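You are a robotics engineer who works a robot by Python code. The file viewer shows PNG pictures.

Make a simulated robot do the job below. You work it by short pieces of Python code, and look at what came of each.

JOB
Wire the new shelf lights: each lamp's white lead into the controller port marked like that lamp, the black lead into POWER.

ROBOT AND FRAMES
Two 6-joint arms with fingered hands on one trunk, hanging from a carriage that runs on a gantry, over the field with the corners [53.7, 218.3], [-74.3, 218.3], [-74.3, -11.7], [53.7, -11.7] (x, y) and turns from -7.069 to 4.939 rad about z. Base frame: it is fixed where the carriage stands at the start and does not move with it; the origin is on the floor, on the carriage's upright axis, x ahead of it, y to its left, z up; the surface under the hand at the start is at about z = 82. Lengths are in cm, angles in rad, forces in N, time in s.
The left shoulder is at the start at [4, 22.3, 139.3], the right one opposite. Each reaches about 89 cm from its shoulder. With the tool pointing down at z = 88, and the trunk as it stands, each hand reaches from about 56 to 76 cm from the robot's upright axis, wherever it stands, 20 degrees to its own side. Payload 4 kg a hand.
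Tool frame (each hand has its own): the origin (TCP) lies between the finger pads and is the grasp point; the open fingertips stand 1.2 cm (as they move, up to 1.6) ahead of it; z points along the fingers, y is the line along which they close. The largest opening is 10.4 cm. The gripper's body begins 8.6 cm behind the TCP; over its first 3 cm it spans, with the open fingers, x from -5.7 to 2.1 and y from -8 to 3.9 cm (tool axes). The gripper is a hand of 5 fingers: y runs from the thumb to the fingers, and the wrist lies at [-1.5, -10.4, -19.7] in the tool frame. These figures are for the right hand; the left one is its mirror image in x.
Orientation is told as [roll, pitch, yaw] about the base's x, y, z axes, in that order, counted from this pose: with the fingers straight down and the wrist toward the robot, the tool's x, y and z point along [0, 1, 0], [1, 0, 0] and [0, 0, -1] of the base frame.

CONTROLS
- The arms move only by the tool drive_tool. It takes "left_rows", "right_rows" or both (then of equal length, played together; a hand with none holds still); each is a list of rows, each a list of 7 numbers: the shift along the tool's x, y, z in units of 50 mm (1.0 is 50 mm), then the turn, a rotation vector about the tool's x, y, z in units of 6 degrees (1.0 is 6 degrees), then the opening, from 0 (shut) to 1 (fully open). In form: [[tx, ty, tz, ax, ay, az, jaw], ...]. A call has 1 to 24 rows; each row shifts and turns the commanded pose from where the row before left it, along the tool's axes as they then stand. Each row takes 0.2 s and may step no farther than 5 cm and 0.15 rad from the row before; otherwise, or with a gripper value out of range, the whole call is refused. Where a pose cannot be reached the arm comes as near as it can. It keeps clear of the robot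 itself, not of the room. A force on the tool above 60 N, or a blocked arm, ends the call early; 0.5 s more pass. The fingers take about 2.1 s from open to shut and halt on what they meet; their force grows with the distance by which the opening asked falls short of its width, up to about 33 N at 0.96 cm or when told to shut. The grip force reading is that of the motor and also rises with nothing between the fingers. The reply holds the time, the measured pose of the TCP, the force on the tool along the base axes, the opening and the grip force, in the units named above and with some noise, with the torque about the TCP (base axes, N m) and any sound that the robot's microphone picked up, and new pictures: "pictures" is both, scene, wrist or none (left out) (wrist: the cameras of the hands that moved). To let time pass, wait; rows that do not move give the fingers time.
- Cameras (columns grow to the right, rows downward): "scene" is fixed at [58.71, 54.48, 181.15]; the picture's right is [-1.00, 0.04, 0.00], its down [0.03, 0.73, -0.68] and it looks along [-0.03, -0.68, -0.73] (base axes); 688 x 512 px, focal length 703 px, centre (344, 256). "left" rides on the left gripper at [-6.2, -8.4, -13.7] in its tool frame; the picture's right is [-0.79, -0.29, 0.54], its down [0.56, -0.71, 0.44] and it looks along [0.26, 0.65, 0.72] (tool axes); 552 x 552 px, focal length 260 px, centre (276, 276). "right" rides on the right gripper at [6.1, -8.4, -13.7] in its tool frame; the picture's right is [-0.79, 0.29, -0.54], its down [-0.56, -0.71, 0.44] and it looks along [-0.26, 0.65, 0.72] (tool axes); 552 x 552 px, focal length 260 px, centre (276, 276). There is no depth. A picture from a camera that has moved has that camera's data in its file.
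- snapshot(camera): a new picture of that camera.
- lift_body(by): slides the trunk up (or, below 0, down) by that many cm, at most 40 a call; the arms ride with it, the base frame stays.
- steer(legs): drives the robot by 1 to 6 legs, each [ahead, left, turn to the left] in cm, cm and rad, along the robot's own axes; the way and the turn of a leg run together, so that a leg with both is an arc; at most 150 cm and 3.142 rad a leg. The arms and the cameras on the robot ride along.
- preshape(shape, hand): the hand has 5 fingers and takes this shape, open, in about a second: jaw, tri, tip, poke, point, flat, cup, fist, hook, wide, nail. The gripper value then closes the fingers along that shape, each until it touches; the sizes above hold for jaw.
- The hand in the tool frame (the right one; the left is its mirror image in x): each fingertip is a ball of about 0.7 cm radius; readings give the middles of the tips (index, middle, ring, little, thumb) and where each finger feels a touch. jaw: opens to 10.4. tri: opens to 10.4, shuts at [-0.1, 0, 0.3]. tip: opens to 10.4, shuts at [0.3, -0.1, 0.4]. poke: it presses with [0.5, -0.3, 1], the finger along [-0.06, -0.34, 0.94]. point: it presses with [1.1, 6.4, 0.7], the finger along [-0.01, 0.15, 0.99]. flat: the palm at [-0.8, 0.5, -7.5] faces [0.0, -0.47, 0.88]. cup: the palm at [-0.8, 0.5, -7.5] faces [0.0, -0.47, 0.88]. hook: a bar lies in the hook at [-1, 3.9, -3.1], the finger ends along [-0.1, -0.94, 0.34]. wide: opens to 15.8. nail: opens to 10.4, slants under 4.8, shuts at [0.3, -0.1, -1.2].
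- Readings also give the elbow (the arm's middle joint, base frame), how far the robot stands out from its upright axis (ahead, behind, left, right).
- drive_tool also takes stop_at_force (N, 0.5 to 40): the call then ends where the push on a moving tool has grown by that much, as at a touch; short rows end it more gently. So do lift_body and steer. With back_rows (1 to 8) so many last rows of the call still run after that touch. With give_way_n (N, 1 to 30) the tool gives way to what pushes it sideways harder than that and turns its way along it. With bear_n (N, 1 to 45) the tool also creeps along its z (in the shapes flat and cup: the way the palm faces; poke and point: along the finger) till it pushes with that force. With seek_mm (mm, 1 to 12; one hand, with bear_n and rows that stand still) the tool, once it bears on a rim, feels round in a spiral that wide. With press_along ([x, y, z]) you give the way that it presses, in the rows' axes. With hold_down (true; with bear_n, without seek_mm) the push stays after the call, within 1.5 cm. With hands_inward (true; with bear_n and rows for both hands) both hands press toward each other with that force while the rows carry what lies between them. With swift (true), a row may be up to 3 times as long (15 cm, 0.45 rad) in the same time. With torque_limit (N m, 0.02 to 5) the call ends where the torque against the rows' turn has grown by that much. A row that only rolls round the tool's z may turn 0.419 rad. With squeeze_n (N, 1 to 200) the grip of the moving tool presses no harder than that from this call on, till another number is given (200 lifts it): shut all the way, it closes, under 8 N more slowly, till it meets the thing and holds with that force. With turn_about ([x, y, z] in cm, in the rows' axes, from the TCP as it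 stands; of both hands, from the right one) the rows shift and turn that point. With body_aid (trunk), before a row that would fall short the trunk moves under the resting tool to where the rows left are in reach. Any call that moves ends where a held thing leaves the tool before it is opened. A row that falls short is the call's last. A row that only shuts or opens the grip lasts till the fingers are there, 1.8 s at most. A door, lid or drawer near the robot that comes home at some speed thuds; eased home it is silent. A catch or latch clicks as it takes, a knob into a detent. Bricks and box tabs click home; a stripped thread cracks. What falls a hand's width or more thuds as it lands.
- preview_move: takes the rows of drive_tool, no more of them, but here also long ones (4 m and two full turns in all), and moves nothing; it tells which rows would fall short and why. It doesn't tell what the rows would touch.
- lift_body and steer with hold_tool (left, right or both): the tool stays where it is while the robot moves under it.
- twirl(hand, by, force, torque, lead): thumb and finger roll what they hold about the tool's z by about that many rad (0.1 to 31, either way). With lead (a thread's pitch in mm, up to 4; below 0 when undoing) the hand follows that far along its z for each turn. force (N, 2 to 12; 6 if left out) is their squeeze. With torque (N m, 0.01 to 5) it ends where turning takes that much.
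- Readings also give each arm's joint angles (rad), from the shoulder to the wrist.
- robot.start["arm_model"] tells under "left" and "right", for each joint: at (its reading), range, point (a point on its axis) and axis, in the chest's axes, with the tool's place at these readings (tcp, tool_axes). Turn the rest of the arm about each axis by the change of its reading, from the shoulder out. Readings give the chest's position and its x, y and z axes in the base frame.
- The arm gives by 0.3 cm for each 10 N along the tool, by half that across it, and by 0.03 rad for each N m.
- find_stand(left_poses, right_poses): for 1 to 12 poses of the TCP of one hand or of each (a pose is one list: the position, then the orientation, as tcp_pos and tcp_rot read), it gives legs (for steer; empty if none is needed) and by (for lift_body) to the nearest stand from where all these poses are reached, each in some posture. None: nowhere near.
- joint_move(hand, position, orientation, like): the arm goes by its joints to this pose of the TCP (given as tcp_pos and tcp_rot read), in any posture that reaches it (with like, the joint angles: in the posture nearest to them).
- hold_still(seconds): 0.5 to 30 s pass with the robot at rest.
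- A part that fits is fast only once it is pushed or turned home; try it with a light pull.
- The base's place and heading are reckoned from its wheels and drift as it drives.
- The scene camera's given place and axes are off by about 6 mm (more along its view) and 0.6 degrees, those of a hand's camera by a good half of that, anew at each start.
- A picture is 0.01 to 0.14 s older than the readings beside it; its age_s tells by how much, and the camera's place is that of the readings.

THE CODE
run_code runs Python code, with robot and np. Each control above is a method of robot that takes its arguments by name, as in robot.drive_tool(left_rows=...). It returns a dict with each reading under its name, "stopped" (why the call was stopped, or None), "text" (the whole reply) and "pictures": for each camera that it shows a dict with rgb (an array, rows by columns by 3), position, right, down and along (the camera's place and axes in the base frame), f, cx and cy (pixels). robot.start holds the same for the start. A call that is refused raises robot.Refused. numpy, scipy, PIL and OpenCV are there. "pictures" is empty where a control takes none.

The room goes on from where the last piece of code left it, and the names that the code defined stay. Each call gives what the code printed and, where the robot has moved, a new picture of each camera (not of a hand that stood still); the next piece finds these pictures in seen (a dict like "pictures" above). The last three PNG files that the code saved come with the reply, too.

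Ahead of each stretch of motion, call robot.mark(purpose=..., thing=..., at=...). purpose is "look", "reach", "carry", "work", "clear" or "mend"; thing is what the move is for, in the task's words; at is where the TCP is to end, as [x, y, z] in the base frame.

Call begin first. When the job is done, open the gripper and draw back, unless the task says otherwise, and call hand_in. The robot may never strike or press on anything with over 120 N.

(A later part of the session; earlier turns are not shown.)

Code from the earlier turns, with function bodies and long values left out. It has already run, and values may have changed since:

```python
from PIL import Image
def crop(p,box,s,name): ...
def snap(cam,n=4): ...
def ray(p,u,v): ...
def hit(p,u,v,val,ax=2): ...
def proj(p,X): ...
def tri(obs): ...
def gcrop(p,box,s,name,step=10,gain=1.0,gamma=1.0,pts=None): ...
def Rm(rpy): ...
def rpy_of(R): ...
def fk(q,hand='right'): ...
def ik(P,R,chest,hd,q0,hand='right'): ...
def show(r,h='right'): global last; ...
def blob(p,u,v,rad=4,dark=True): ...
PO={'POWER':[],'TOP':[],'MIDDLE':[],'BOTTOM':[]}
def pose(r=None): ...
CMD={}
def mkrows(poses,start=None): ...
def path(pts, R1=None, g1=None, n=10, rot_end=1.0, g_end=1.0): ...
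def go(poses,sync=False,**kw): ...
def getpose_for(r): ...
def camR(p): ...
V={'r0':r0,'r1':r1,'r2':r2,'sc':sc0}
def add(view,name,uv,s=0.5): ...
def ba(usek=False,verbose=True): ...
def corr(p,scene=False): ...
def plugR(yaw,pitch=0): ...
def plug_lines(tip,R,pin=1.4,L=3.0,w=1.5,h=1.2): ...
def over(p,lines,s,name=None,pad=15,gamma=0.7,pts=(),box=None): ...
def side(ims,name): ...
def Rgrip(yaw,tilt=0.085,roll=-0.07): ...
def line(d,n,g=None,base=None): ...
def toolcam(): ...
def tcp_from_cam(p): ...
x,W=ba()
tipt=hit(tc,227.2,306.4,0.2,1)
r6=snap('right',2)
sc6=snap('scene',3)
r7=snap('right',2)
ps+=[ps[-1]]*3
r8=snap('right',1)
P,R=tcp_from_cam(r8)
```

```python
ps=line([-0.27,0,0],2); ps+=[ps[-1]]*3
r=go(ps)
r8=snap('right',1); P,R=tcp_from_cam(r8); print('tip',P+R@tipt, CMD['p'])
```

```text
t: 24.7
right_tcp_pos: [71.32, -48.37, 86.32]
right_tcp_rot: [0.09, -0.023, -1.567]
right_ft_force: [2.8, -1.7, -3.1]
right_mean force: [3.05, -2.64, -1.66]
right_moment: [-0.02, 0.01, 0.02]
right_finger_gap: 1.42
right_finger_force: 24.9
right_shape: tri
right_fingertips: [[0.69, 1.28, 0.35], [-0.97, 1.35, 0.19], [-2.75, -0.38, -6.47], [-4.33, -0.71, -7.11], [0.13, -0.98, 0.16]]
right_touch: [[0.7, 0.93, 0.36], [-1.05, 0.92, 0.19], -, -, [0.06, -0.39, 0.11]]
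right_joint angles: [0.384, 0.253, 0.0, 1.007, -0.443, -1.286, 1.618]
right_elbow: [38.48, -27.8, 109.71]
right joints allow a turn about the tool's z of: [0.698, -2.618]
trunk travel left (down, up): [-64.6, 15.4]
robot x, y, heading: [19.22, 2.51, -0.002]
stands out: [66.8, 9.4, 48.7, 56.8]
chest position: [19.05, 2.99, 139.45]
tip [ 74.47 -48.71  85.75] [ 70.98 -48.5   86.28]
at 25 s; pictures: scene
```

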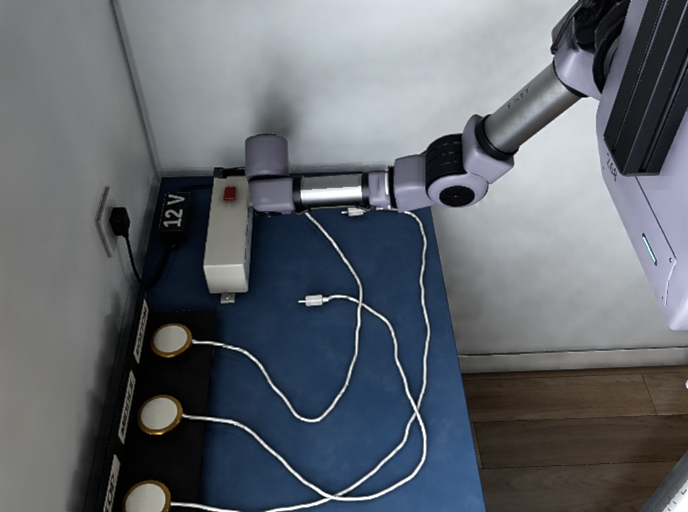

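```python
robot.mark(purpose='clear',thing="BOTTOM lamp's white lead",at=[70,-48.3,89.5])
ps=line([0.08,0,0],3,g=2.8/10.4)
ps+=line([-0.3,0,1.4],2,base=ps[-1])
r=go(ps)
gpM=W['tipM']+plugR(0.077)@[-3.13,0,0]; print(gpM)
robot.mark(purpose='reach',thing="MIDDLE lamp's white lead",at=[float(gpM[0]),float(gpM[1]),83.2])
ps=path([CMD['p']+[-1.3,0.6,2.4],[64.5,-35,91],[gpM[0],gpM[1]+0.15,86.5]],Rgrip(0.077,roll=-0.02),3.0/10.4,n=13)
r=go(ps)
r9=snap('right',3); sc9=snap('scene',3); c9=corr(r9)
gcrop(r9,(60,60,300,300),5,'a.png',gamma=.7,pts=[proj(c9,W[k]) for k in PO])
over(c9,plug_lines(W['tipM'],plugR(0.077)),8,'b.png',pad=35)
```

```text
t: 27.4
right_tcp_pos: [70.78, -48.44, 87.71]
right_tcp_rot: [0.088, -0.023, -1.567]
right_ft_force: [-0.6, -0.1, -0.2]
right_moment: [-0.03, 0.0, -0.01]
right_finger_gap: 2.8
right_finger_force: 0.1
right_shape: tri
right_fingertips: [[0.69, 2.06, 0.36], [-1.07, 2.16, 0.35], [-2.66, -0.68, -5.54], [-4.25, -0.91, -6.22], [0.0, -2.24, 0.31]]
right_joint angles: [0.365, 0.264, 0.0, 1.082, -0.426, -1.339, 1.592]
right_elbow: [37.53, -28.38, 109.32]
right joints allow a turn about the tool's z of: [0.873, -2.618]
trunk travel left (down, up): [-64.6, 15.4]
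robot x, y, heading: [19.22, 2.51, -0.002]
stands out: [66.8, 9.4, 48.7, 57.3]
chest position: [19.03, 3.01, 139.45]
[ 60.86 -25.32  82.86]
t: 30.3
right_tcp_pos: [61.89, -27.26, 87.59]
right_tcp_rot: [0.089, -0.022, -1.505]
right_ft_force: [0.7, -1.0, 0.6]
right_moment: [-0.01, 0.0, -0.02]
right_finger_gap: 2.93
right_finger_force: 0.0
right_shape: tri
right_fingertips: [[0.58, 2.27, 0.4], [-0.97, 2.22, 0.34], [-2.66, -0.68, -5.54], [-4.25, -0.91, -6.22], [0.01, -2.25, 0.25]]
right_joint angles: [0.03, -0.201, 0.0, 1.548, -0.867, -1.468, 1.573]
right_elbow: [27.08, -12.44, 105.96]
right hand out of reach, approached as far as the arm can: row 12 (row 12: the arm would meet the robot's body; short by 1.4 cm and 0.0 rad)
right joints allow a turn about the tool's z of: [0.873, -3.665]
trunk travel left (down, up): [-64.6, 15.4]
robot x, y, heading: [19.23, 2.51, -0.002]
stands out: [66.8, 9.4, 48.7, 36.2]
chest position: [19.02, 3.01, 139.45]
at 30 s; pictures: scene, right, a.png, b.png
```

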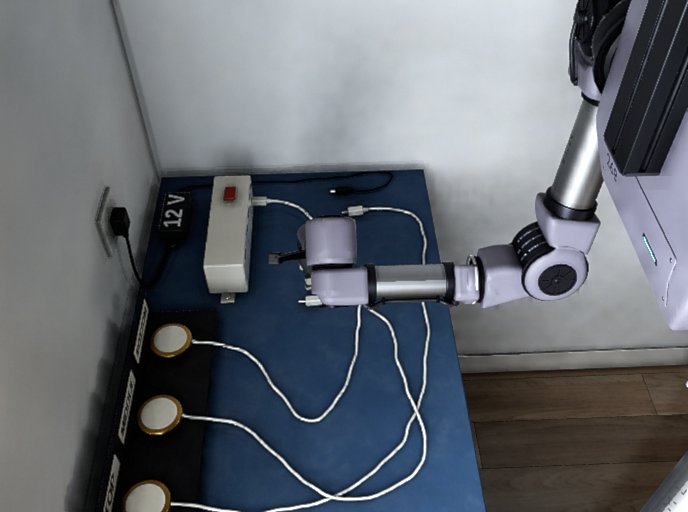

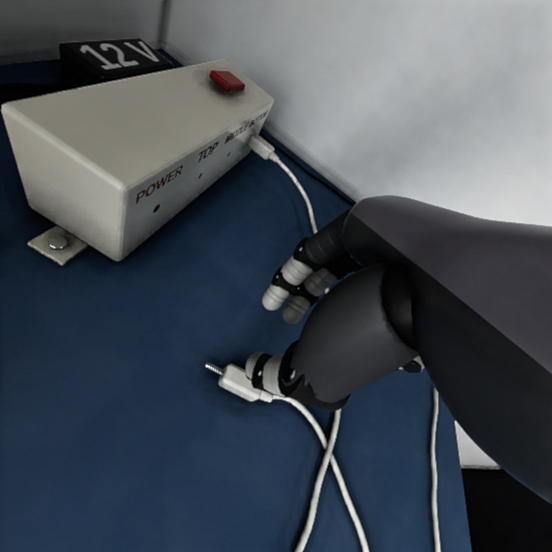

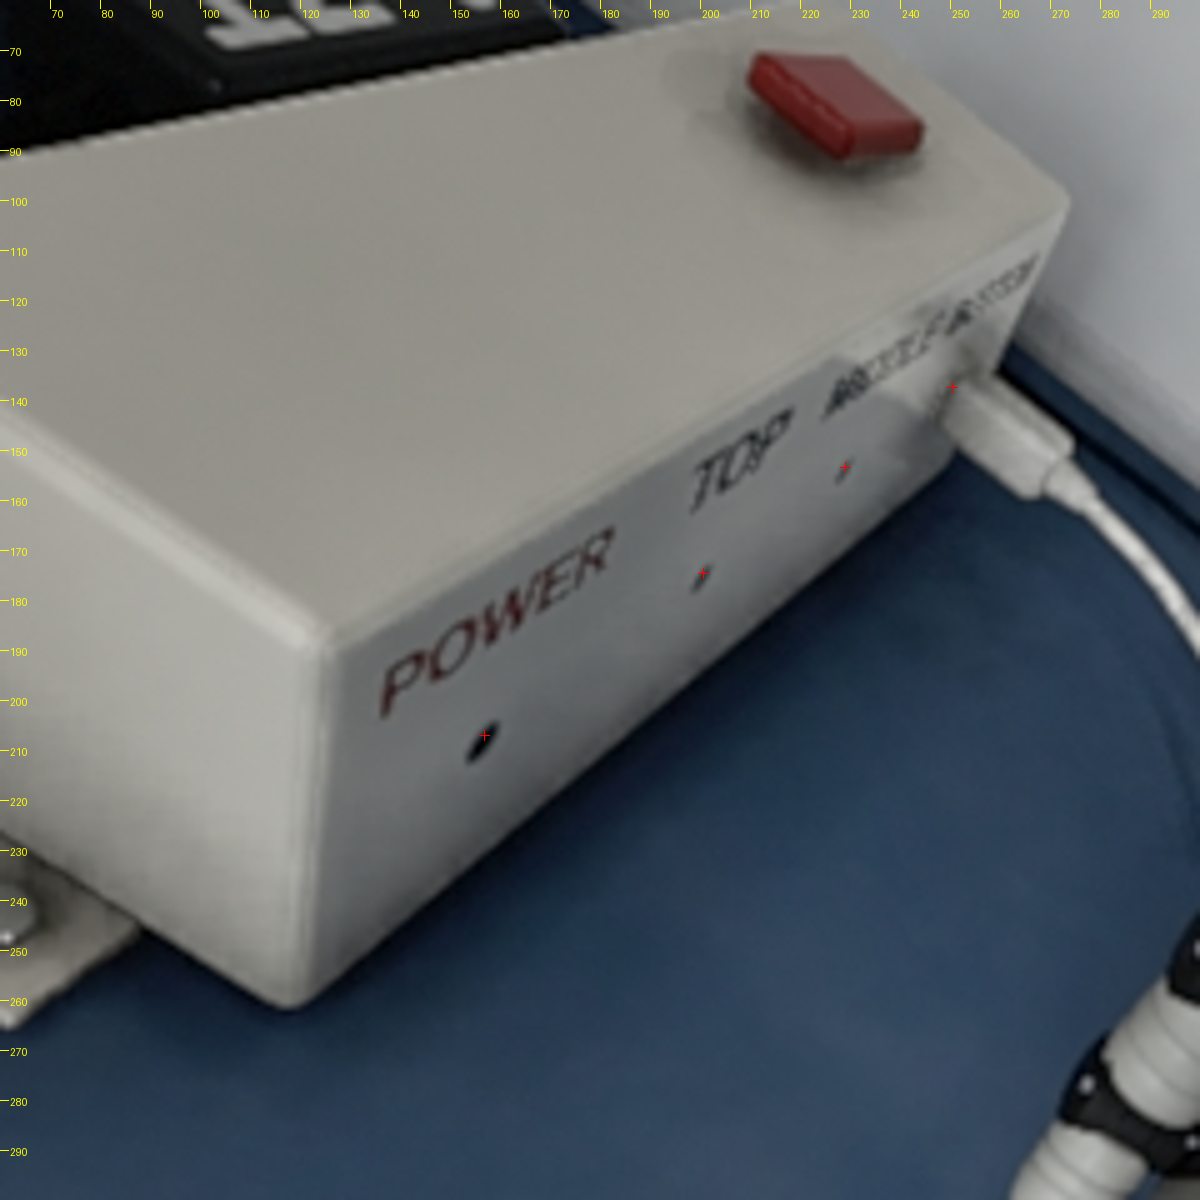

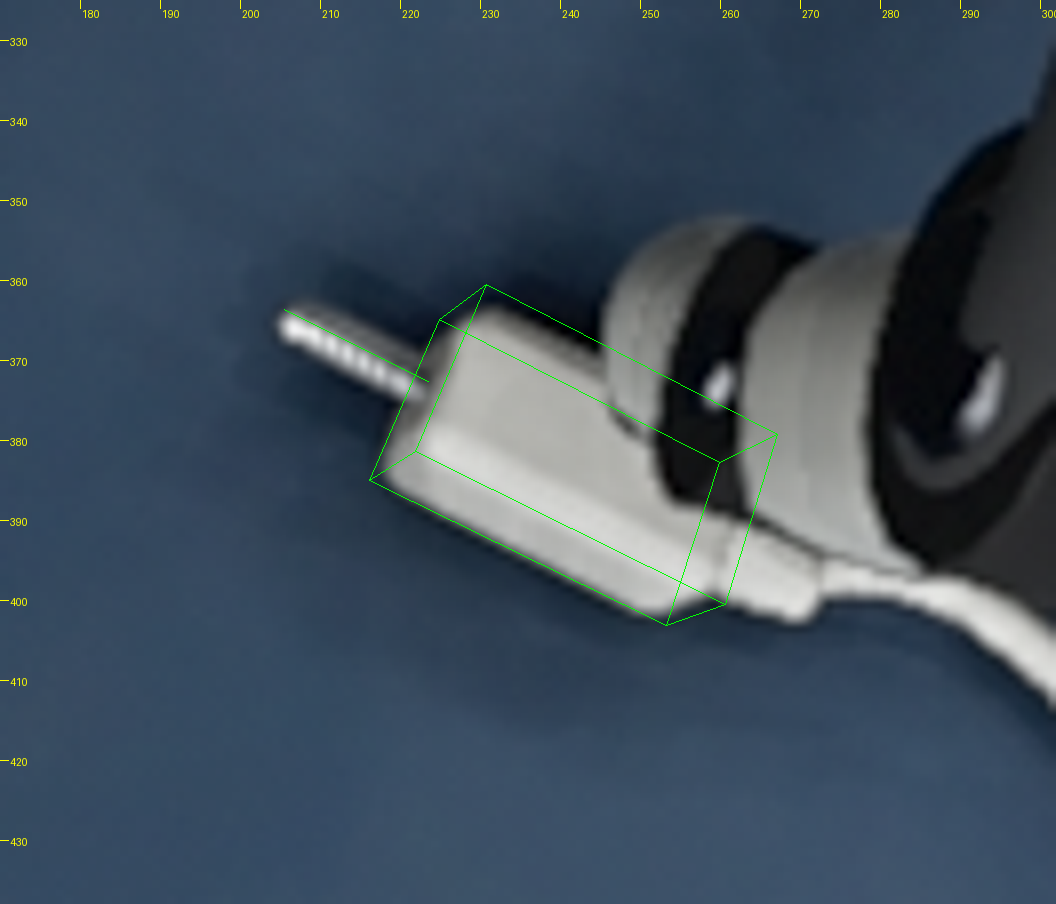

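```python
print(robot.preview_move(right_rows=[[0,0,0,0,0,0,0.29]])['text'])
P,R=pose(); print([P+R@np.array(t) for t in last['right_fingertips']])
V['r9']=r9
for k,uv,rad in [('POWER',(156.3,208.3),7),('TOP',(200.2,175.5),5),('MIDDLE',(228.7,154.3),4)]:
    b=blob(r9,*uv,rad); print(k,b); add('r9',k,b,.35)
add('r9','tipM',(204.8,364.4),.6)
x,W=ba()
for dy in (0,3,4,5):
  for nm,t,yw in [('gM',[60.86,-25.3,83.2],.077),('pM',[71.8,-43,86.3],0),('gT',[52.4,-48,83.2],.12),('gK',[54.7,-54.1,83.2],0.02),('pP',[72,-31.5,86.3],0)]:
    q,e,pts=ik(t,Rgrip(yw,roll=-0.02),np.array([19,3+dy,139.45]),0,last['right_joint angles']); print(dy,nm,q,round(e,2),pts[3])
```

```text
every row is in reach
right fingertips at the last pose, as now bent (base frame): [[62.8, -29.4, 87.4], [61.1, -29.6, 87.2], [58.7, -26.7, 93.0], [57.1, -26.6, 93.5], [61.8, -25.0, 87.3]]
[array([ 62.65, -29.49,  87.29]), array([ 61.1 , -29.55,  87.21]), array([ 58.7 , -26.67,  92.86]), array([ 57.05, -26.54,  93.39]), array([ 61.77, -25.02,  87.29])]
POWER (np.float64(156.6017456421891), np.float64(208.50060759765685))
TOP (np.float64(200.41185930881798), np.float64(175.6674235255702))
MIDDLE (np.float64(228.72637728011617), np.float64(154.41900287430823))
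cost 17.9 hand [-0.06  0.05  0.72] [0.0044, 0.0019, -0.0048] scene [ 0.01 -0.13 -0.07] [-0.005, -0.0032, 0.0017] odo [0.0202, -0.1278, 0.0007] k,f [0.0, 0.0]
{'BOTTOM': [73.19, -48.7, 85.72], 'MIDDLE': [73.16, -43.18, 85.72], 'POWER': [73.1, -31.68, 85.68], 'TOP': [73.13, -37.69, 85.69], 'bootB': [53.13, -39.02, 82.66], 'bootM': [58.65, -25.49, 82.81], 'bootT': [50.01, -48.33, 83.0], 'cFL': [73.27, -28.2, 82.28], 'cFR': [73.18, -51.88, 82.45], 'sw': [75.92, -48.26, 89.56], 'tab': [75.47, -25.86, 82.31], 'tipB': [58.55, -38.71, 82.81], 'tipK': [57.52, -54.05, 82.84], 'tipM': [63.99, -25.07, 82.8], 'tipT': [55.49, -47.61, 82.88]}
big []
view [[0.001, -0.004, -0.005, -0.001, 0.0, 0.0], [0.036, 0.011, -0.0, 0.0, -0.001, 0.001], [-0.013, 0.036, -0.026, 0.002, 0.0, -0.0], [-0.039, -0.009, 0.0, -0.0, 0.001, -0.001], [-0.012, -0.001, -0.012, 0.0, 0.0, -0.0], [0.022, -0.025, 0.015, -0.001, -0.001, -0.0], [0.006, -0.008, 0.029, -0.001, -0.0, 0.0]]
0 gM [ 0.   -0.23  0.    1.42 -0.91 -1.37  1.68] 0.0 [ 26.06 -11.56 105.92]
0 pM [ 0.38  0.15  0.    1.05 -0.53 -1.35  1.65] 0.0 [ 38.44 -24.51 108.99]
0 gT [-0.27  0.39  0.    1.63 -0.31 -1.28  1.68] 0.0 [ 17.43 -32.35 107.95]
0 gK [-0.15  0.49  0.    1.45 -0.2  -1.26  1.72] 0.0 [ 21.5  -35.38 108.91]
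0 pP [ 0.36 -0.07  0.    1.09 -0.74 -1.43  1.72] 0.0 [ 37.95 -16.95 108.39]
3 gM [ 0.   -0.16  0.    1.44 -0.83 -1.37  1.66] 0.0 [ 26.05 -10.94 105.46]
3 pM [ 0.4   0.21  0.    1.01 -0.49 -1.31  1.64] 0.0 [ 38.8  -23.34 109.54]
3 gT [-0.27  0.46  0.    1.59 -0.23 -1.24  1.7 ] 0.0 [ 17.7  -31.73 108.99]
3 gK [-0.13  0.54  0.    1.39 -0.14 -1.21  1.72] 0.0 [ 22.05 -34.07 109.84]
3 pP [ 0.36 -0.01  0.    1.09 -0.69 -1.41  1.7 ] 0.0 [ 38.06 -15.95 108.36]
4 gM [ 0.   -0.13  0.    1.45 -0.81 -1.37  1.65] 0.0 [ 26.05 -10.75 105.34]
4 pM [ 0.4   0.22  0.    0.99 -0.47 -1.3   1.63] 0.0 [ 38.95 -22.92 109.77]
4 gT [-0.27  0.49  0.    1.57 -0.21 -1.22  1.7 ] 0.0 [ 17.82 -31.45 109.35]
4 gK [-0.13  0.56  0.    1.37 -0.12 -1.19  1.71] 0.0 [ 22.28 -33.58 110.14]
4 pP [ 0.36  0.01  0.    1.09 -0.67 -1.41  1.69] 0.0 [ 38.1  -15.62 108.38]
5 gM [ 0.   -0.11  0.    1.45 -0.78 -1.37  1.65] 0.0 [ 26.06 -10.57 105.24]
5 pM [ 0.41  0.24  0.    0.97 -0.46 -1.28  1.63] 0.0 [ 39.11 -22.5  110.01]
5 gT [-0.27  0.51  0.    1.56 -0.19 -1.21  1.7 ] 0.0 [ 17.96 -31.14 109.71]
5 gK [-0.12  0.58  0.    1.34 -0.11 -1.17  1.71] 0.0 [ 22.53 -33.05 110.44]
5 pP [ 0.37  0.03  0.    1.08 -0.65 -1.4   1.69] 0.0 [ 38.15 -15.28 108.42]
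at 30 s; pictures: scene
```

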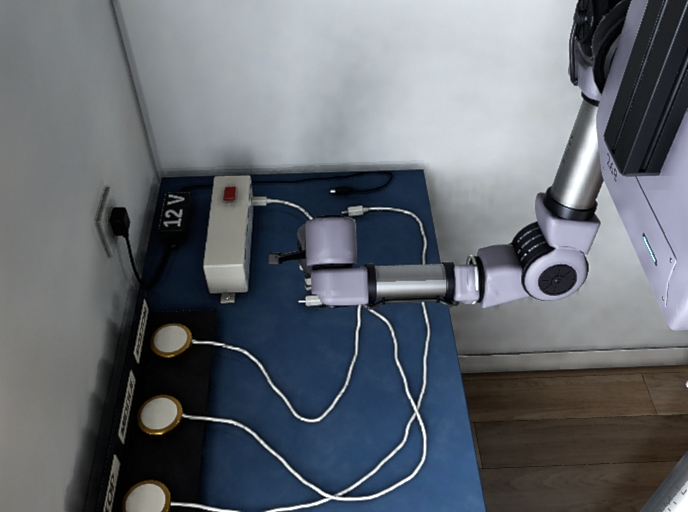

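```python
robot.mark(purpose='reach',thing="MIDDLE lamp's white lead",at=[60.87,-25.3,83.2])
r=robot.steer(legs=[[0,3.0,0]]); show(r)
r10=snap('right',3); c10=corr(r10); P,R=tcp_from_cam(r10); print(P,rpy_of(R).round(3).tolist())
CMD['p'],CMD['R']=(P+pose()[0])/2,pose()[1]
for k,rad in [('POWER',7),('TOP',5),('MIDDLE',4)]:
    u=proj(c10,W[k]); b=blob(r10,*u,rad); print(k,u,np.array(b),hit(c10,*b,W[k][2])-W[k])
over(c10,plug_lines(W['tipM'],plugR(0.077)),8,'b.png',pad=35)
gpM=W['tipM']+plugR(0.077)@[-3.13,0,0]
ps=path([[gpM[0],gpM[1],85.2],[gpM[0],gpM[1],83.3]],Rgrip(0.077,roll=-0.01),3.0/10.4,n=7)
print(robot.preview_move(right_rows=mkrows(ps))['text'])
```

```text
t: 31.3
right_tcp_pos: [61.97, -24.3, 87.69]
right_tcp_rot: [0.089, -0.022, -1.507]
right_ft_force: [0.3, 0.1, 0.2]
right_moment: [-0.01, -0.01, 0.0]
right_finger_gap: 2.93
right_finger_force: 0.0
right_shape: tri
right_fingertips: [[0.58, 2.27, 0.4], [-0.97, 2.22, 0.34], [-2.66, -0.68, -5.54], [-4.25, -0.91, -6.22], [0.01, -2.25, 0.25]]
right_joint angles: [0.03, -0.201, 0.0, 1.548, -0.867, -1.468, 1.571]
right_elbow: [27.1, -9.51, 105.89]
trunk travel left (down, up): [-64.6, 15.4]
robot x, y, heading: [18.91, 5.9, 0.003]
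stands out: [66.8, 9.4, 48.7, 36.2]
chest position: [19.07, 5.87, 139.39]
[ 61.9  -24.39  87.56] [0.087, -0.026, -1.505]
POWER [179.34 191.27] [180.2  190.65] [-0.   -0.12  0.  ]
TOP [216.02 163.83] [216.64 163.37] [ 0.   -0.12  0.  ]
MIDDLE [240.42 145.47] [241.05 144.98] [ 0.   -0.17  0.  ]
every row is in reach
right fingertips at the last pose, as now bent (base frame): [[61.8, -27.4, 83.0], [60.1, -27.6, 82.8], [57.7, -24.8, 88.6], [56.1, -24.7, 89.1], [60.7, -23.0, 83.0]]
at 31 s; pictures: scene, right, left, b.png
```

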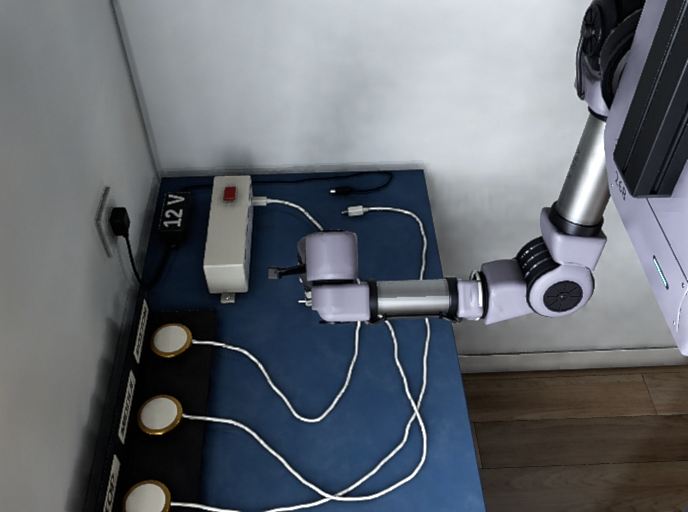

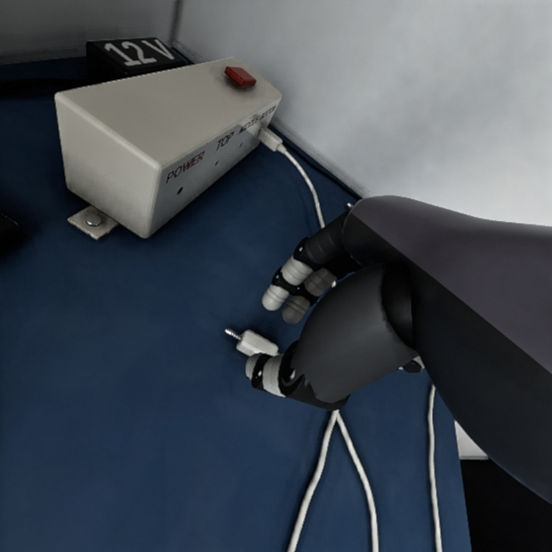

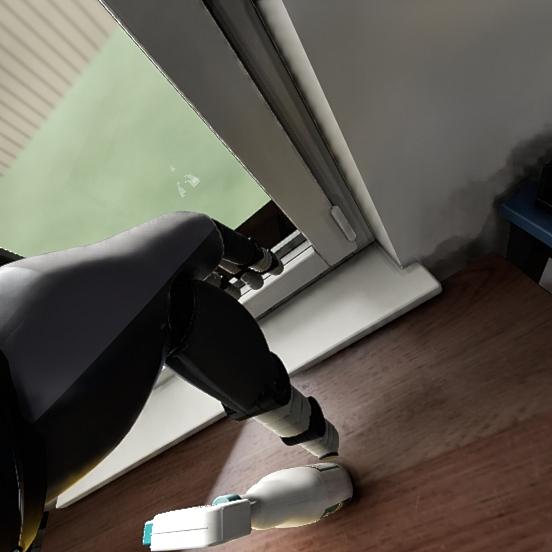

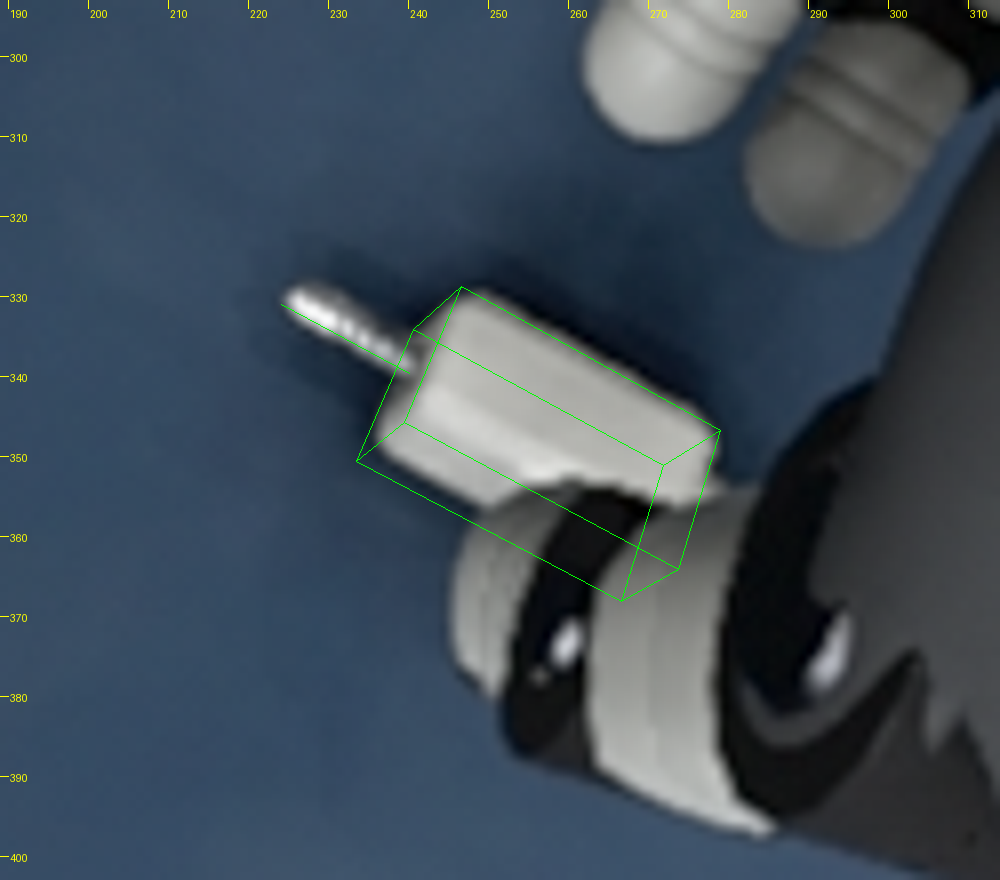

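```python
ps=path([[gpM[0]+0.1,gpM[1]+0.15,85.3],[gpM[0],gpM[1]+0.05,83.8]],Rgrip(0.077,roll=-0.01),2.9/10.4,n=6)
ps+=line([0,0,-0.55],4,base=ps[-1])
r=go(ps,stop_at_force=3)
r11=snap('right',2)
P,R=tcp_from_cam(r11); print(P,CMD['p'])
if abs(r['right_tcp_pos'][2]-83.3)<0.3:
    ps=line([0,0,0],2,g=1.9/10.4)+line([0,0,0],2,g=0.0)
    r=go(ps,squeeze_n=25)
r12=snap('right',3); P,R=tcp_from_cam(r12); print(P,CMD['p'])
side([over(corr(q),plug_lines(W['tipM']+[0,-0.12,0],plugR(0.077)),8,box=(215,285,305,375)) for q in (r11,r12)],'a.png')
```

```text
t: 34.1
right_tcp_pos: [60.92, -25.18, 83.17]
right_tcp_rot: [0.088, -0.015, -1.496]
right_ft_force: [-0.5, -0.3, 0.6]
right_moment: [-0.02, -0.03, 0.02]
right_finger_gap: 2.96
right_finger_force: 0.0
right_shape: tri
right_fingertips: [[0.58, 2.27, 0.4], [-0.97, 2.22, 0.34], [-2.66, -0.68, -5.54], [-4.25, -0.91, -6.22], [0.01, -2.25, 0.25]]
right_touch: [-, [-1.39, 1.99, 1.13], -, -, -]
right_joint angles: [-0.002, -0.157, 0.0, 1.454, -0.829, -1.372, 1.653]
right_elbow: [25.94, -10.94, 105.6]
right joints allow a turn about the tool's z of: [1.222, -3.84]
trunk travel left (down, up): [-64.6, 15.4]
robot x, y, heading: [18.91, 5.92, 0.003]
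stands out: [66.8, 9.4, 48.7, 37.3]
chest position: [19.06, 5.86, 139.39]
[ 60.8  -25.33  83.3 ] [ 60.87 -25.26  83.25]
t: 35.9
right_tcp_pos: [60.92, -25.18, 83.18]
right_tcp_rot: [0.088, -0.015, -1.496]
right_ft_force: [-1.0, 0.7, 0.5]
right_mean force: [0.03, -0.42, 0.44]
right_moment: [-0.02, -0.04, 0.0]
right_finger_gap: 1.47
right_finger_force: 25.3
right_shape: tri
right_fingertips: [[0.64, 1.4, 0.34], [-1.04, 1.39, 0.28], [-2.7, -0.59, -6.41], [-4.23, -0.81, -7.05], [0.02, -0.92, -0.02]]
right_touch: [[0.72, 0.98, 0.28], [-1.06, 0.91, 0.16], -, -, [0.0, -0.44, 0.09]]
right_joint angles: [-0.003, -0.157, 0.0, 1.456, -0.829, -1.372, 1.653]
right_elbow: [25.94, -10.94, 105.6]
right joints allow a turn about the tool's z of: [1.222, -3.84]
trunk travel left (down, up): [-64.6, 15.4]
robot x, y, heading: [18.91, 5.92, 0.003]
stands out: [66.8, 9.4, 48.7, 36.7]
chest position: [19.06, 5.87, 139.39]
[ 60.81 -25.32  83.32] [ 60.87 -25.26  83.25]
at 36 s; pictures: scene, right, a.png
```

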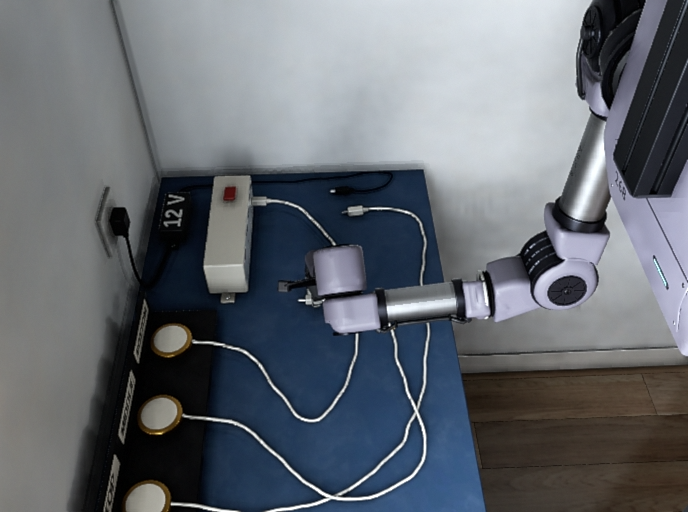

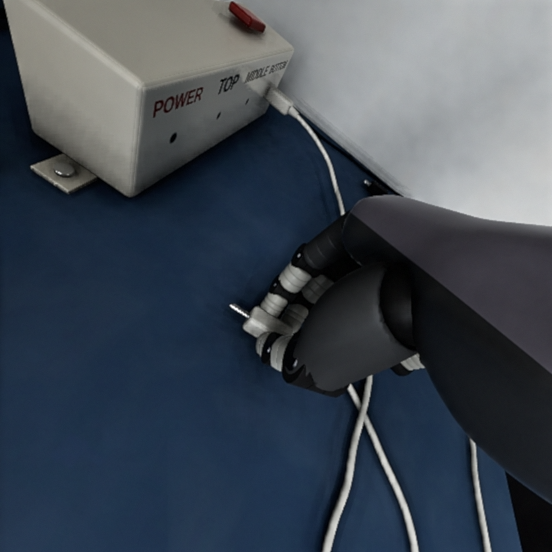

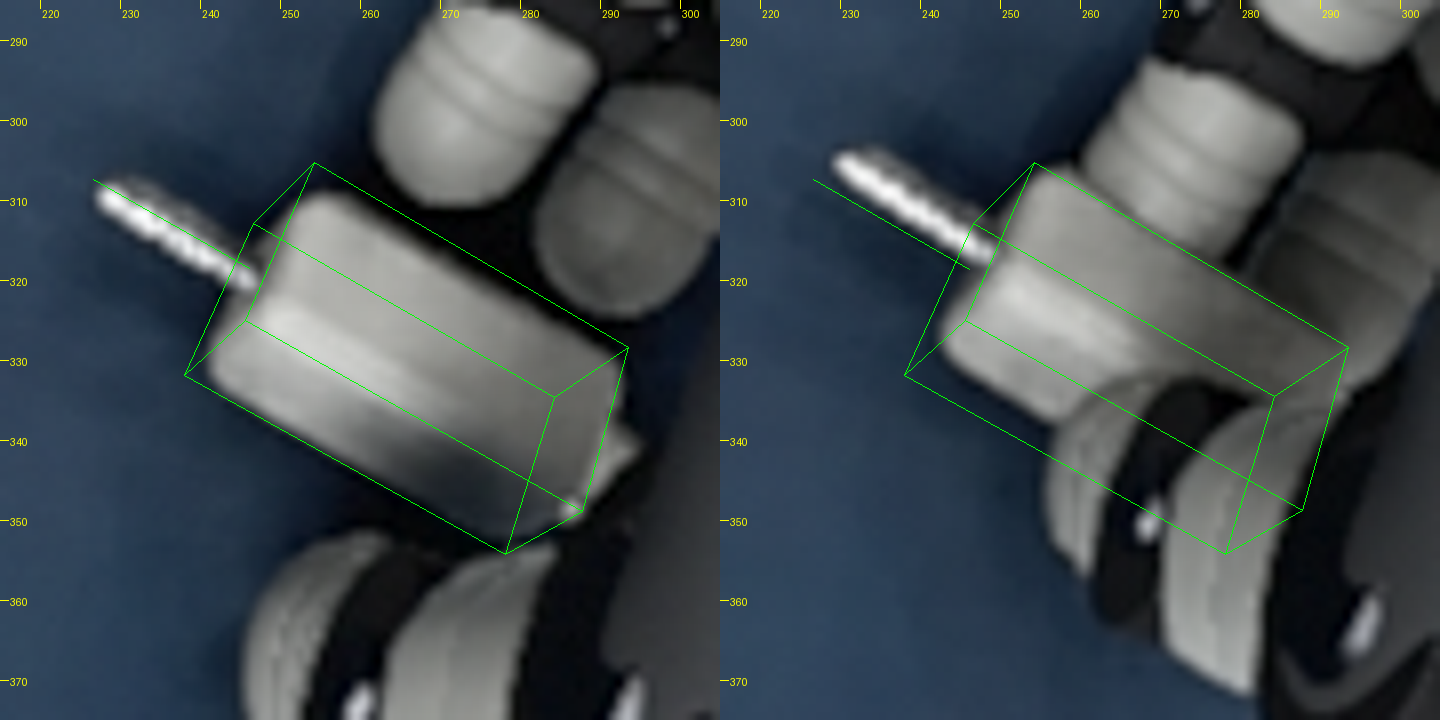

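```python
tc=toolcam(); tipt=hit(tc,229.3,303.9,0.25,1); print(tipt)
Ri=Rgrip(0.004,tilt=0.082,roll=-0.01)
Pin=W['MIDDLE']+[0,-0.03,0]-Ri@tipt; print(Pin)
robot.mark(purpose='carry',thing="MIDDLE lamp's white lead",at=[float(v) for v in Pin+[1.4,0,0]])
p0=CMD['p']
ps=path([p0+[0.1,-1.0,2.0],[62.5,-36,87.2],Pin+[-4.3,0,0]],Ri,0.0,n=13)
ps+=[ps[-1]]*2
print(robot.preview_move(right_rows=mkrows(ps))['text'])
r=go(ps)
r13=snap('right',3); sc13=snap('scene',3)
c=corr(r13); P,R=tcp_from_cam(r13); print(P,rpy_of(R).round(3).tolist())
gcrop(r13,(130,230,310,370),7,'a.png',gamma=.7,pts=[proj(c,W['MIDDLE']),proj(c,P+R@tipt)])
```

```text
[3.14 0.25 0.53]
[ 69.98 -42.97  85.99]
every row is in reach
right fingertips at the last pose, as now bent (base frame): [[66.4, -44.4, 85.8], [64.7, -44.4, 85.6], [62.5, -42.3, 92.3], [60.8, -42.1, 92.6], [65.7, -42.1, 85.9]]
t: 38.9
right_tcp_pos: [65.66, -42.98, 85.98]
right_tcp_rot: [0.081, -0.007, -1.569]
right_ft_force: [0.3, -0.1, 0.3]
right_mean force: [0.0, 0.04, -0.32]
right_moment: [-0.02, 0.0, 0.0]
right_finger_gap: 1.46
right_finger_force: 25.2
right_shape: tri
right_fingertips: [[0.64, 1.4, 0.34], [-1.04, 1.39, 0.28], [-2.73, -0.36, -6.6], [-4.26, -0.71, -7.13], [0.02, -0.92, -0.02]]
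right_touch: [[0.68, 0.98, 0.31], [-1.0, 0.87, 0.15], -, -, [-0.01, -0.48, 0.1]]
right_joint angles: [0.185, 0.246, 0.0, 1.297, -0.415, -1.4, 1.616]
right_elbow: [32.57, -24.55, 107.32]
right joints allow a turn about the tool's z of: [1.571, -3.316]
trunk travel left (down, up): [-64.6, 15.4]
robot x, y, heading: [18.91, 5.92, 0.003]
stands out: [66.8, 9.4, 48.7, 54.3]
chest position: [19.06, 5.87, 139.39]
[ 65.69 -43.04  85.98] [0.08, -0.01, -1.571]
at 39 s; pictures: scene, right, a.png
```

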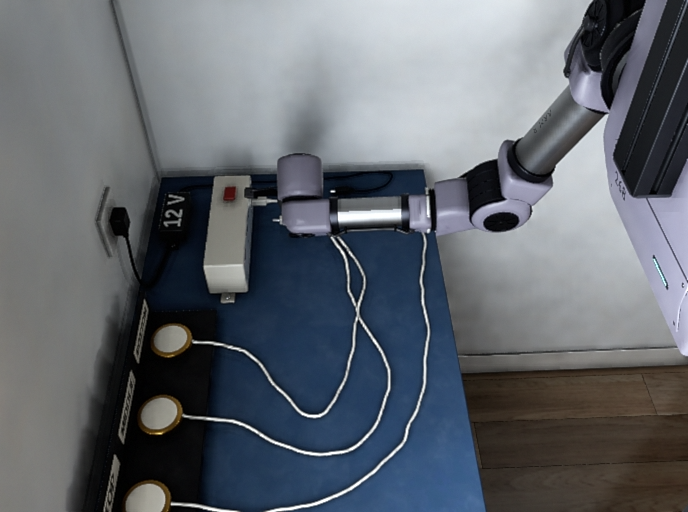

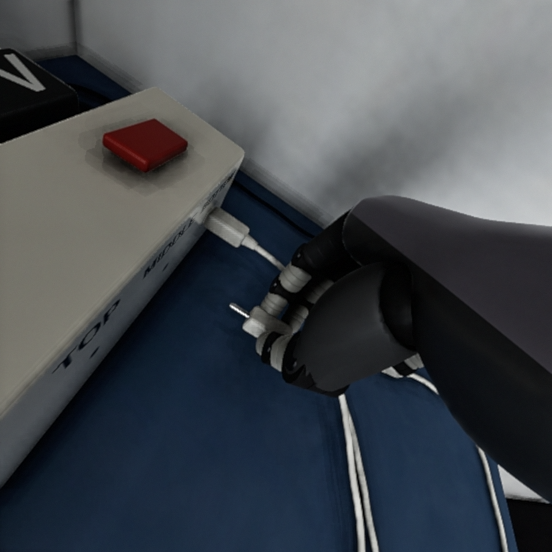

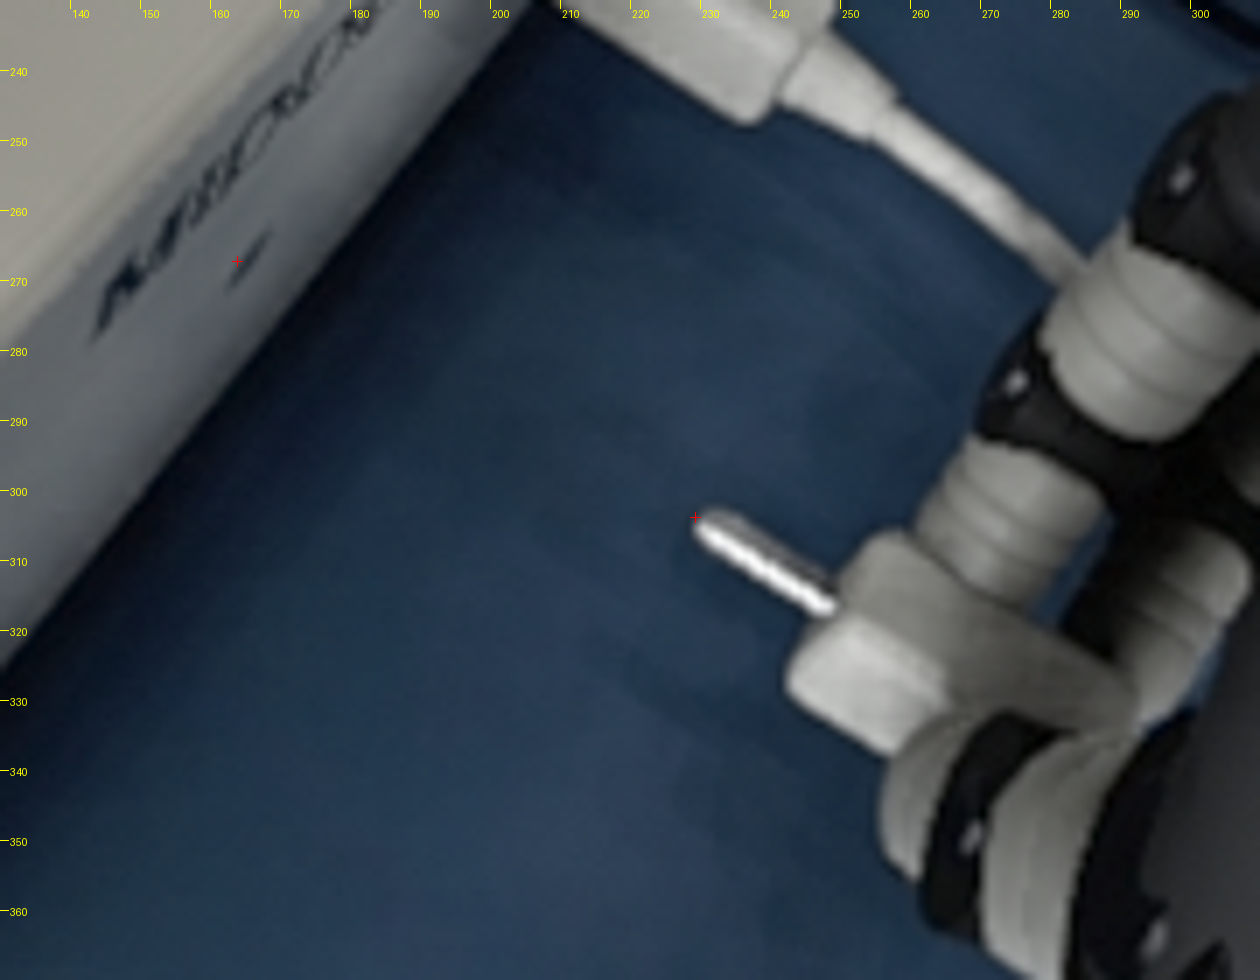

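```python
b=blob(r13,165.6,267.3,5); print(b)
tipt=hit(tc,229.3,303.9,0.31,1); tipw=P+R@tipt; pw=hit(c,*b,85.73); d=pw-tipw
print(tipt,tipw,pw,d,'scene',proj(corr(sc13,True),tipw))
gcrop(sc13,(240,195,300,235),16,'b.png',gamma=.8,pts=[proj(corr(sc13,True),tipw),proj(corr(sc13,True),pw)])
assert abs(d[1])<0.3 and abs(d[2])<0.3
robot.mark(purpose='work',thing="MIDDLE lamp's white lead into the MIDDLE port",at=[float(v) for v in CMD['p']+d+[1.4,0,0]])
ps=path([CMD['p']+[2.2,d[1],d[2]],CMD['p']+[d[0]-0.5,d[1],d[2]]],n=8)
ps+=line([1.2,0,0],8,base=ps[-1]); ps+=[ps[-1]]*2
r=go(ps,stop_at_force=5)
r14=snap('right',1)
P,R=tcp_from_cam(r14); print('tip',P+R@tipt,CMD['p'])
```

```text
(np.float64(165.4325609512855), np.float64(267.3498440423537))
[3.12 0.31 0.63] [ 68.85 -43.35  85.6 ] [ 73.1  -43.22  85.73] [4.24 0.13 0.13] scene [272.8  219.95]
t: 42.7
right_tcp_pos: [70.45, -42.84, 86.17]
right_tcp_rot: [0.08, -0.007, -1.571]
right_ft_force: [-5.1, 0.3, 1.0]
right_mean force: [-4.15, 0.11, 0.76]
right_moment: [0.0, 0.01, -0.01]
right_finger_gap: 1.43
right_finger_force: 24.5
right_shape: tri
right_fingertips: [[0.64, 1.4, 0.34], [-1.0, 1.26, 0.28], [-2.73, -0.36, -6.6], [-4.26, -0.71, -7.13], [0.02, -0.92, -0.02]]
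right_touch: [[0.68, 1.0, 0.3], [-0.91, 0.93, 0.24], -, -, [-0.08, -0.4, 0.23]]
right_joint angles: [0.351, 0.213, 0.0, 1.079, -0.461, -1.34, 1.62]
right_elbow: [37.38, -23.65, 108.84]
right joints allow a turn about the tool's z of: [0.873, -2.793]
trunk travel left (down, up): [-64.6, 15.4]
robot x, y, heading: [18.91, 5.92, 0.003]
stands out: [66.7, 9.4, 48.7, 54.1]
chest position: [19.02, 5.86, 139.39]
tip [ 73.67 -43.14  85.67] [ 70.63 -42.84  86.12]
at 43 s; pictures: scene, right, b.png
```

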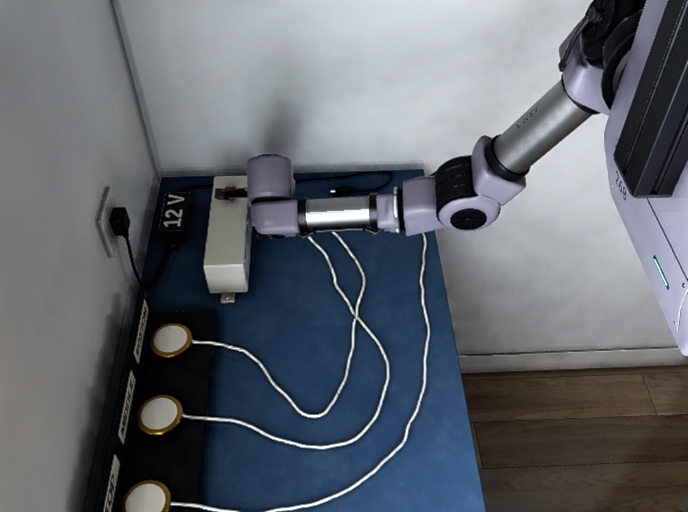

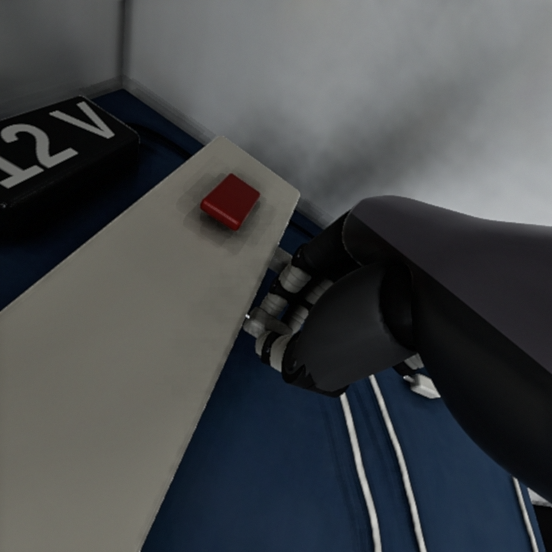

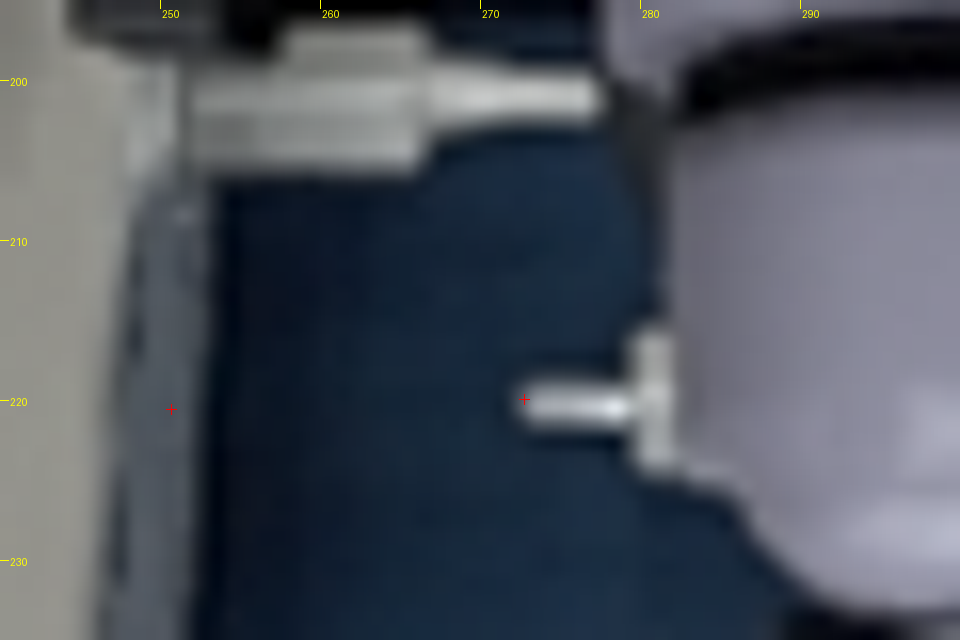

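```python
ims=[]
for q in (r13,r14):
    gcrop(q,(220,285,305,365),9,'tmp.bmp',gamma=.6); ims.append(Image.open('tmp.bmp').convert('RGB'))
side(ims,'a.png')
```

```text
at 43 s; pictures: a.png
```

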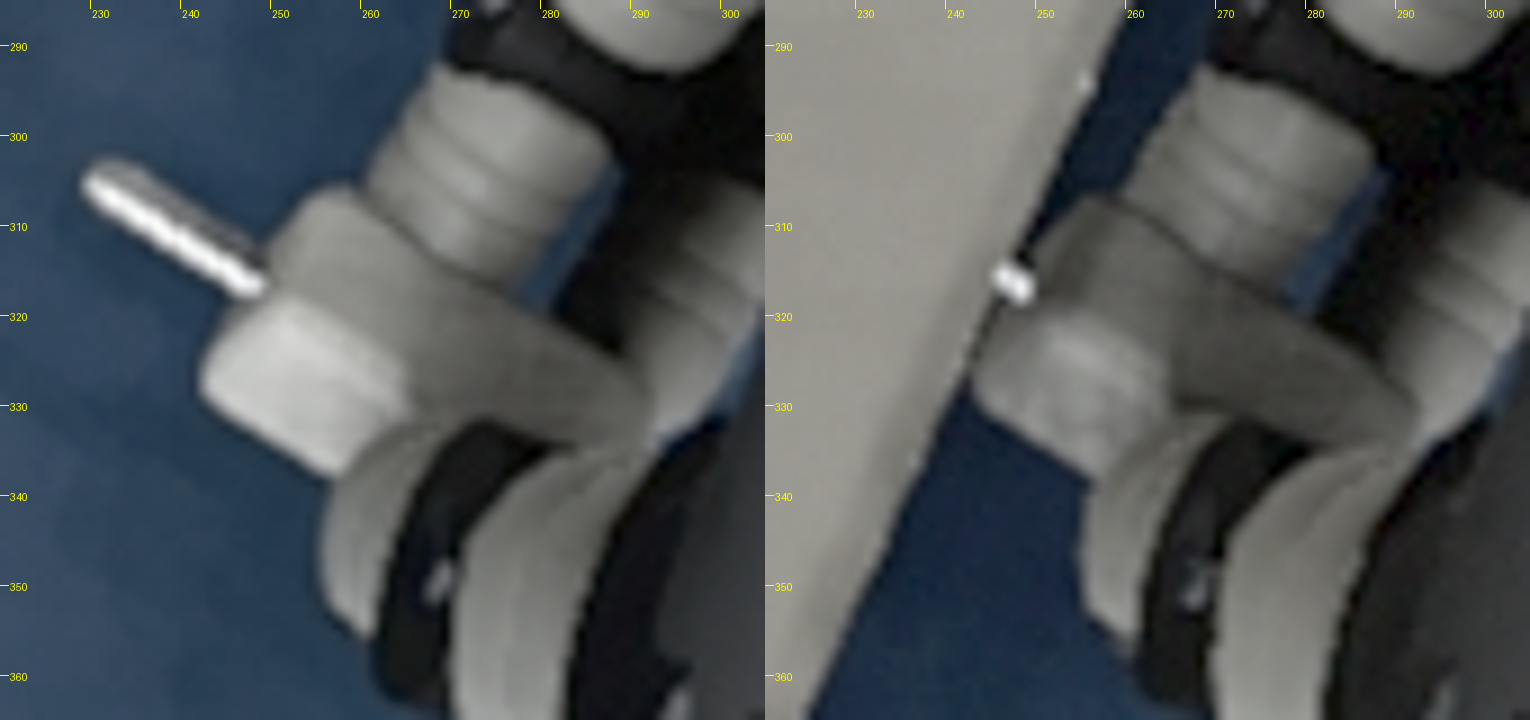

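```python
ps=line([1.4,0,0],9); ps+=[ps[-1]]*3
r=go(ps,stop_at_force=16)
r15=snap('right',1)
P,R=tcp_from_cam(r15); print('tip',P+R@tipt,CMD['p'])
```

```text
t: 45.3
right_tcp_pos: [71.44, -42.9, 86.02]
right_tcp_rot: [0.075, -0.013, -1.567]
right_ft_force: [-11.4, -2.7, 2.7]
right_mean force: [-11.68, -1.56, 2.74]
right_moment: [-0.02, 0.0, -0.02]
right_finger_gap: 1.48
right_finger_force: 24.9
right_shape: tri
right_fingertips: [[0.64, 1.4, 0.34], [-1.0, 1.26, 0.28], [-2.73, -0.36, -6.6], [-4.26, -0.71, -7.13], [-0.14, -1.02, 0.19]]
right_touch: [[0.68, 0.91, 0.14], [-0.97, 0.97, 0.21], -, -, [-0.13, -0.55, 0.02]]
right_joint angles: [0.398, 0.206, 0.0, 1.007, -0.48, -1.318, 1.623]
right_elbow: [39.0, -23.38, 109.51]
right joints allow a turn about the tool's z of: [0.698, -2.618]
trunk travel left (down, up): [-64.6, 15.4]
robot x, y, heading: [18.91, 5.91, 0.003]
stands out: [66.7, 9.4, 48.7, 54.3]
chest position: [18.88, 5.92, 139.32]
heard: snap
tip [ 74.68 -43.09  85.75] [ 72.03 -42.84  86.12]
at 45 s; pictures: scene, right
```

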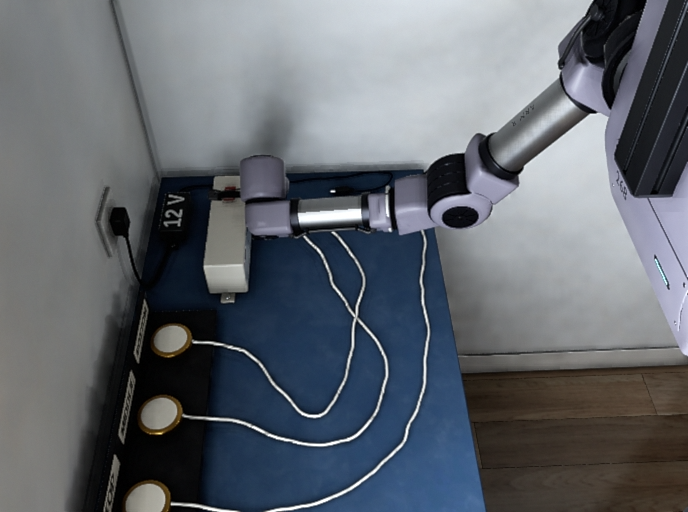

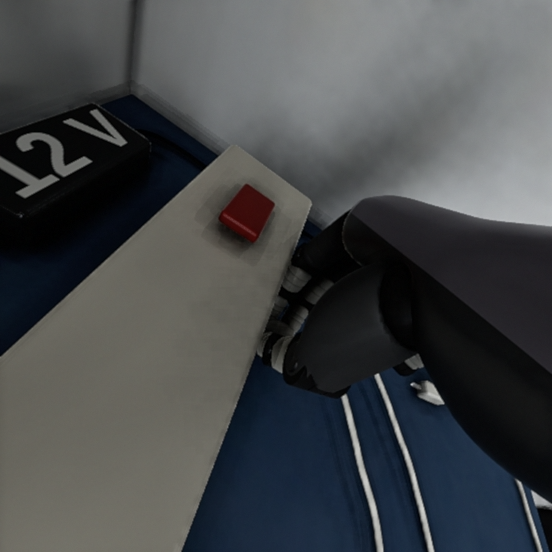

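```python
ps=line([-0.93,0,0],5); ps+=[ps[-1]]*3
r=go(ps)
r16=snap('right',1); P,R=tcp_from_cam(r16); print('tip',P+R@tipt, CMD['p'])
```

```text
t: 47.0
right_tcp_pos: [71.34, -42.95, 86.21]
right_tcp_rot: [0.084, -0.013, -1.562]
right_ft_force: [4.1, -2.8, -3.1]
right_mean force: [4.09, -3.1, -3.21]
right_moment: [-0.03, 0.02, 0.02]
right_finger_gap: 1.47
right_finger_force: 24.9
right_shape: tri
right_fingertips: [[0.64, 1.4, 0.34], [-1.0, 1.26, 0.28], [-2.73, -0.36, -6.6], [-4.26, -0.71, -7.13], [0.13, -0.86, 0.04]]
right_touch: [[0.69, 0.99, 0.28], [-0.99, 0.95, 0.2], -, -, [0.06, -0.57, 0.05]]
right_joint angles: [0.372, 0.209, 0.0, 1.044, -0.471, -1.321, 1.62]
right_elbow: [38.12, -23.36, 109.19]
right joints allow a turn about the tool's z of: [0.873, -2.793]
trunk travel left (down, up): [-64.6, 15.4]
robot x, y, heading: [18.92, 5.92, 0.003]
stands out: [66.9, 9.4, 48.7, 54.2]
chest position: [19.18, 5.88, 139.33]
tip [ 74.5  -43.31  85.88] [ 71.1  -42.84  86.12]
at 47 s; pictures: scene
```

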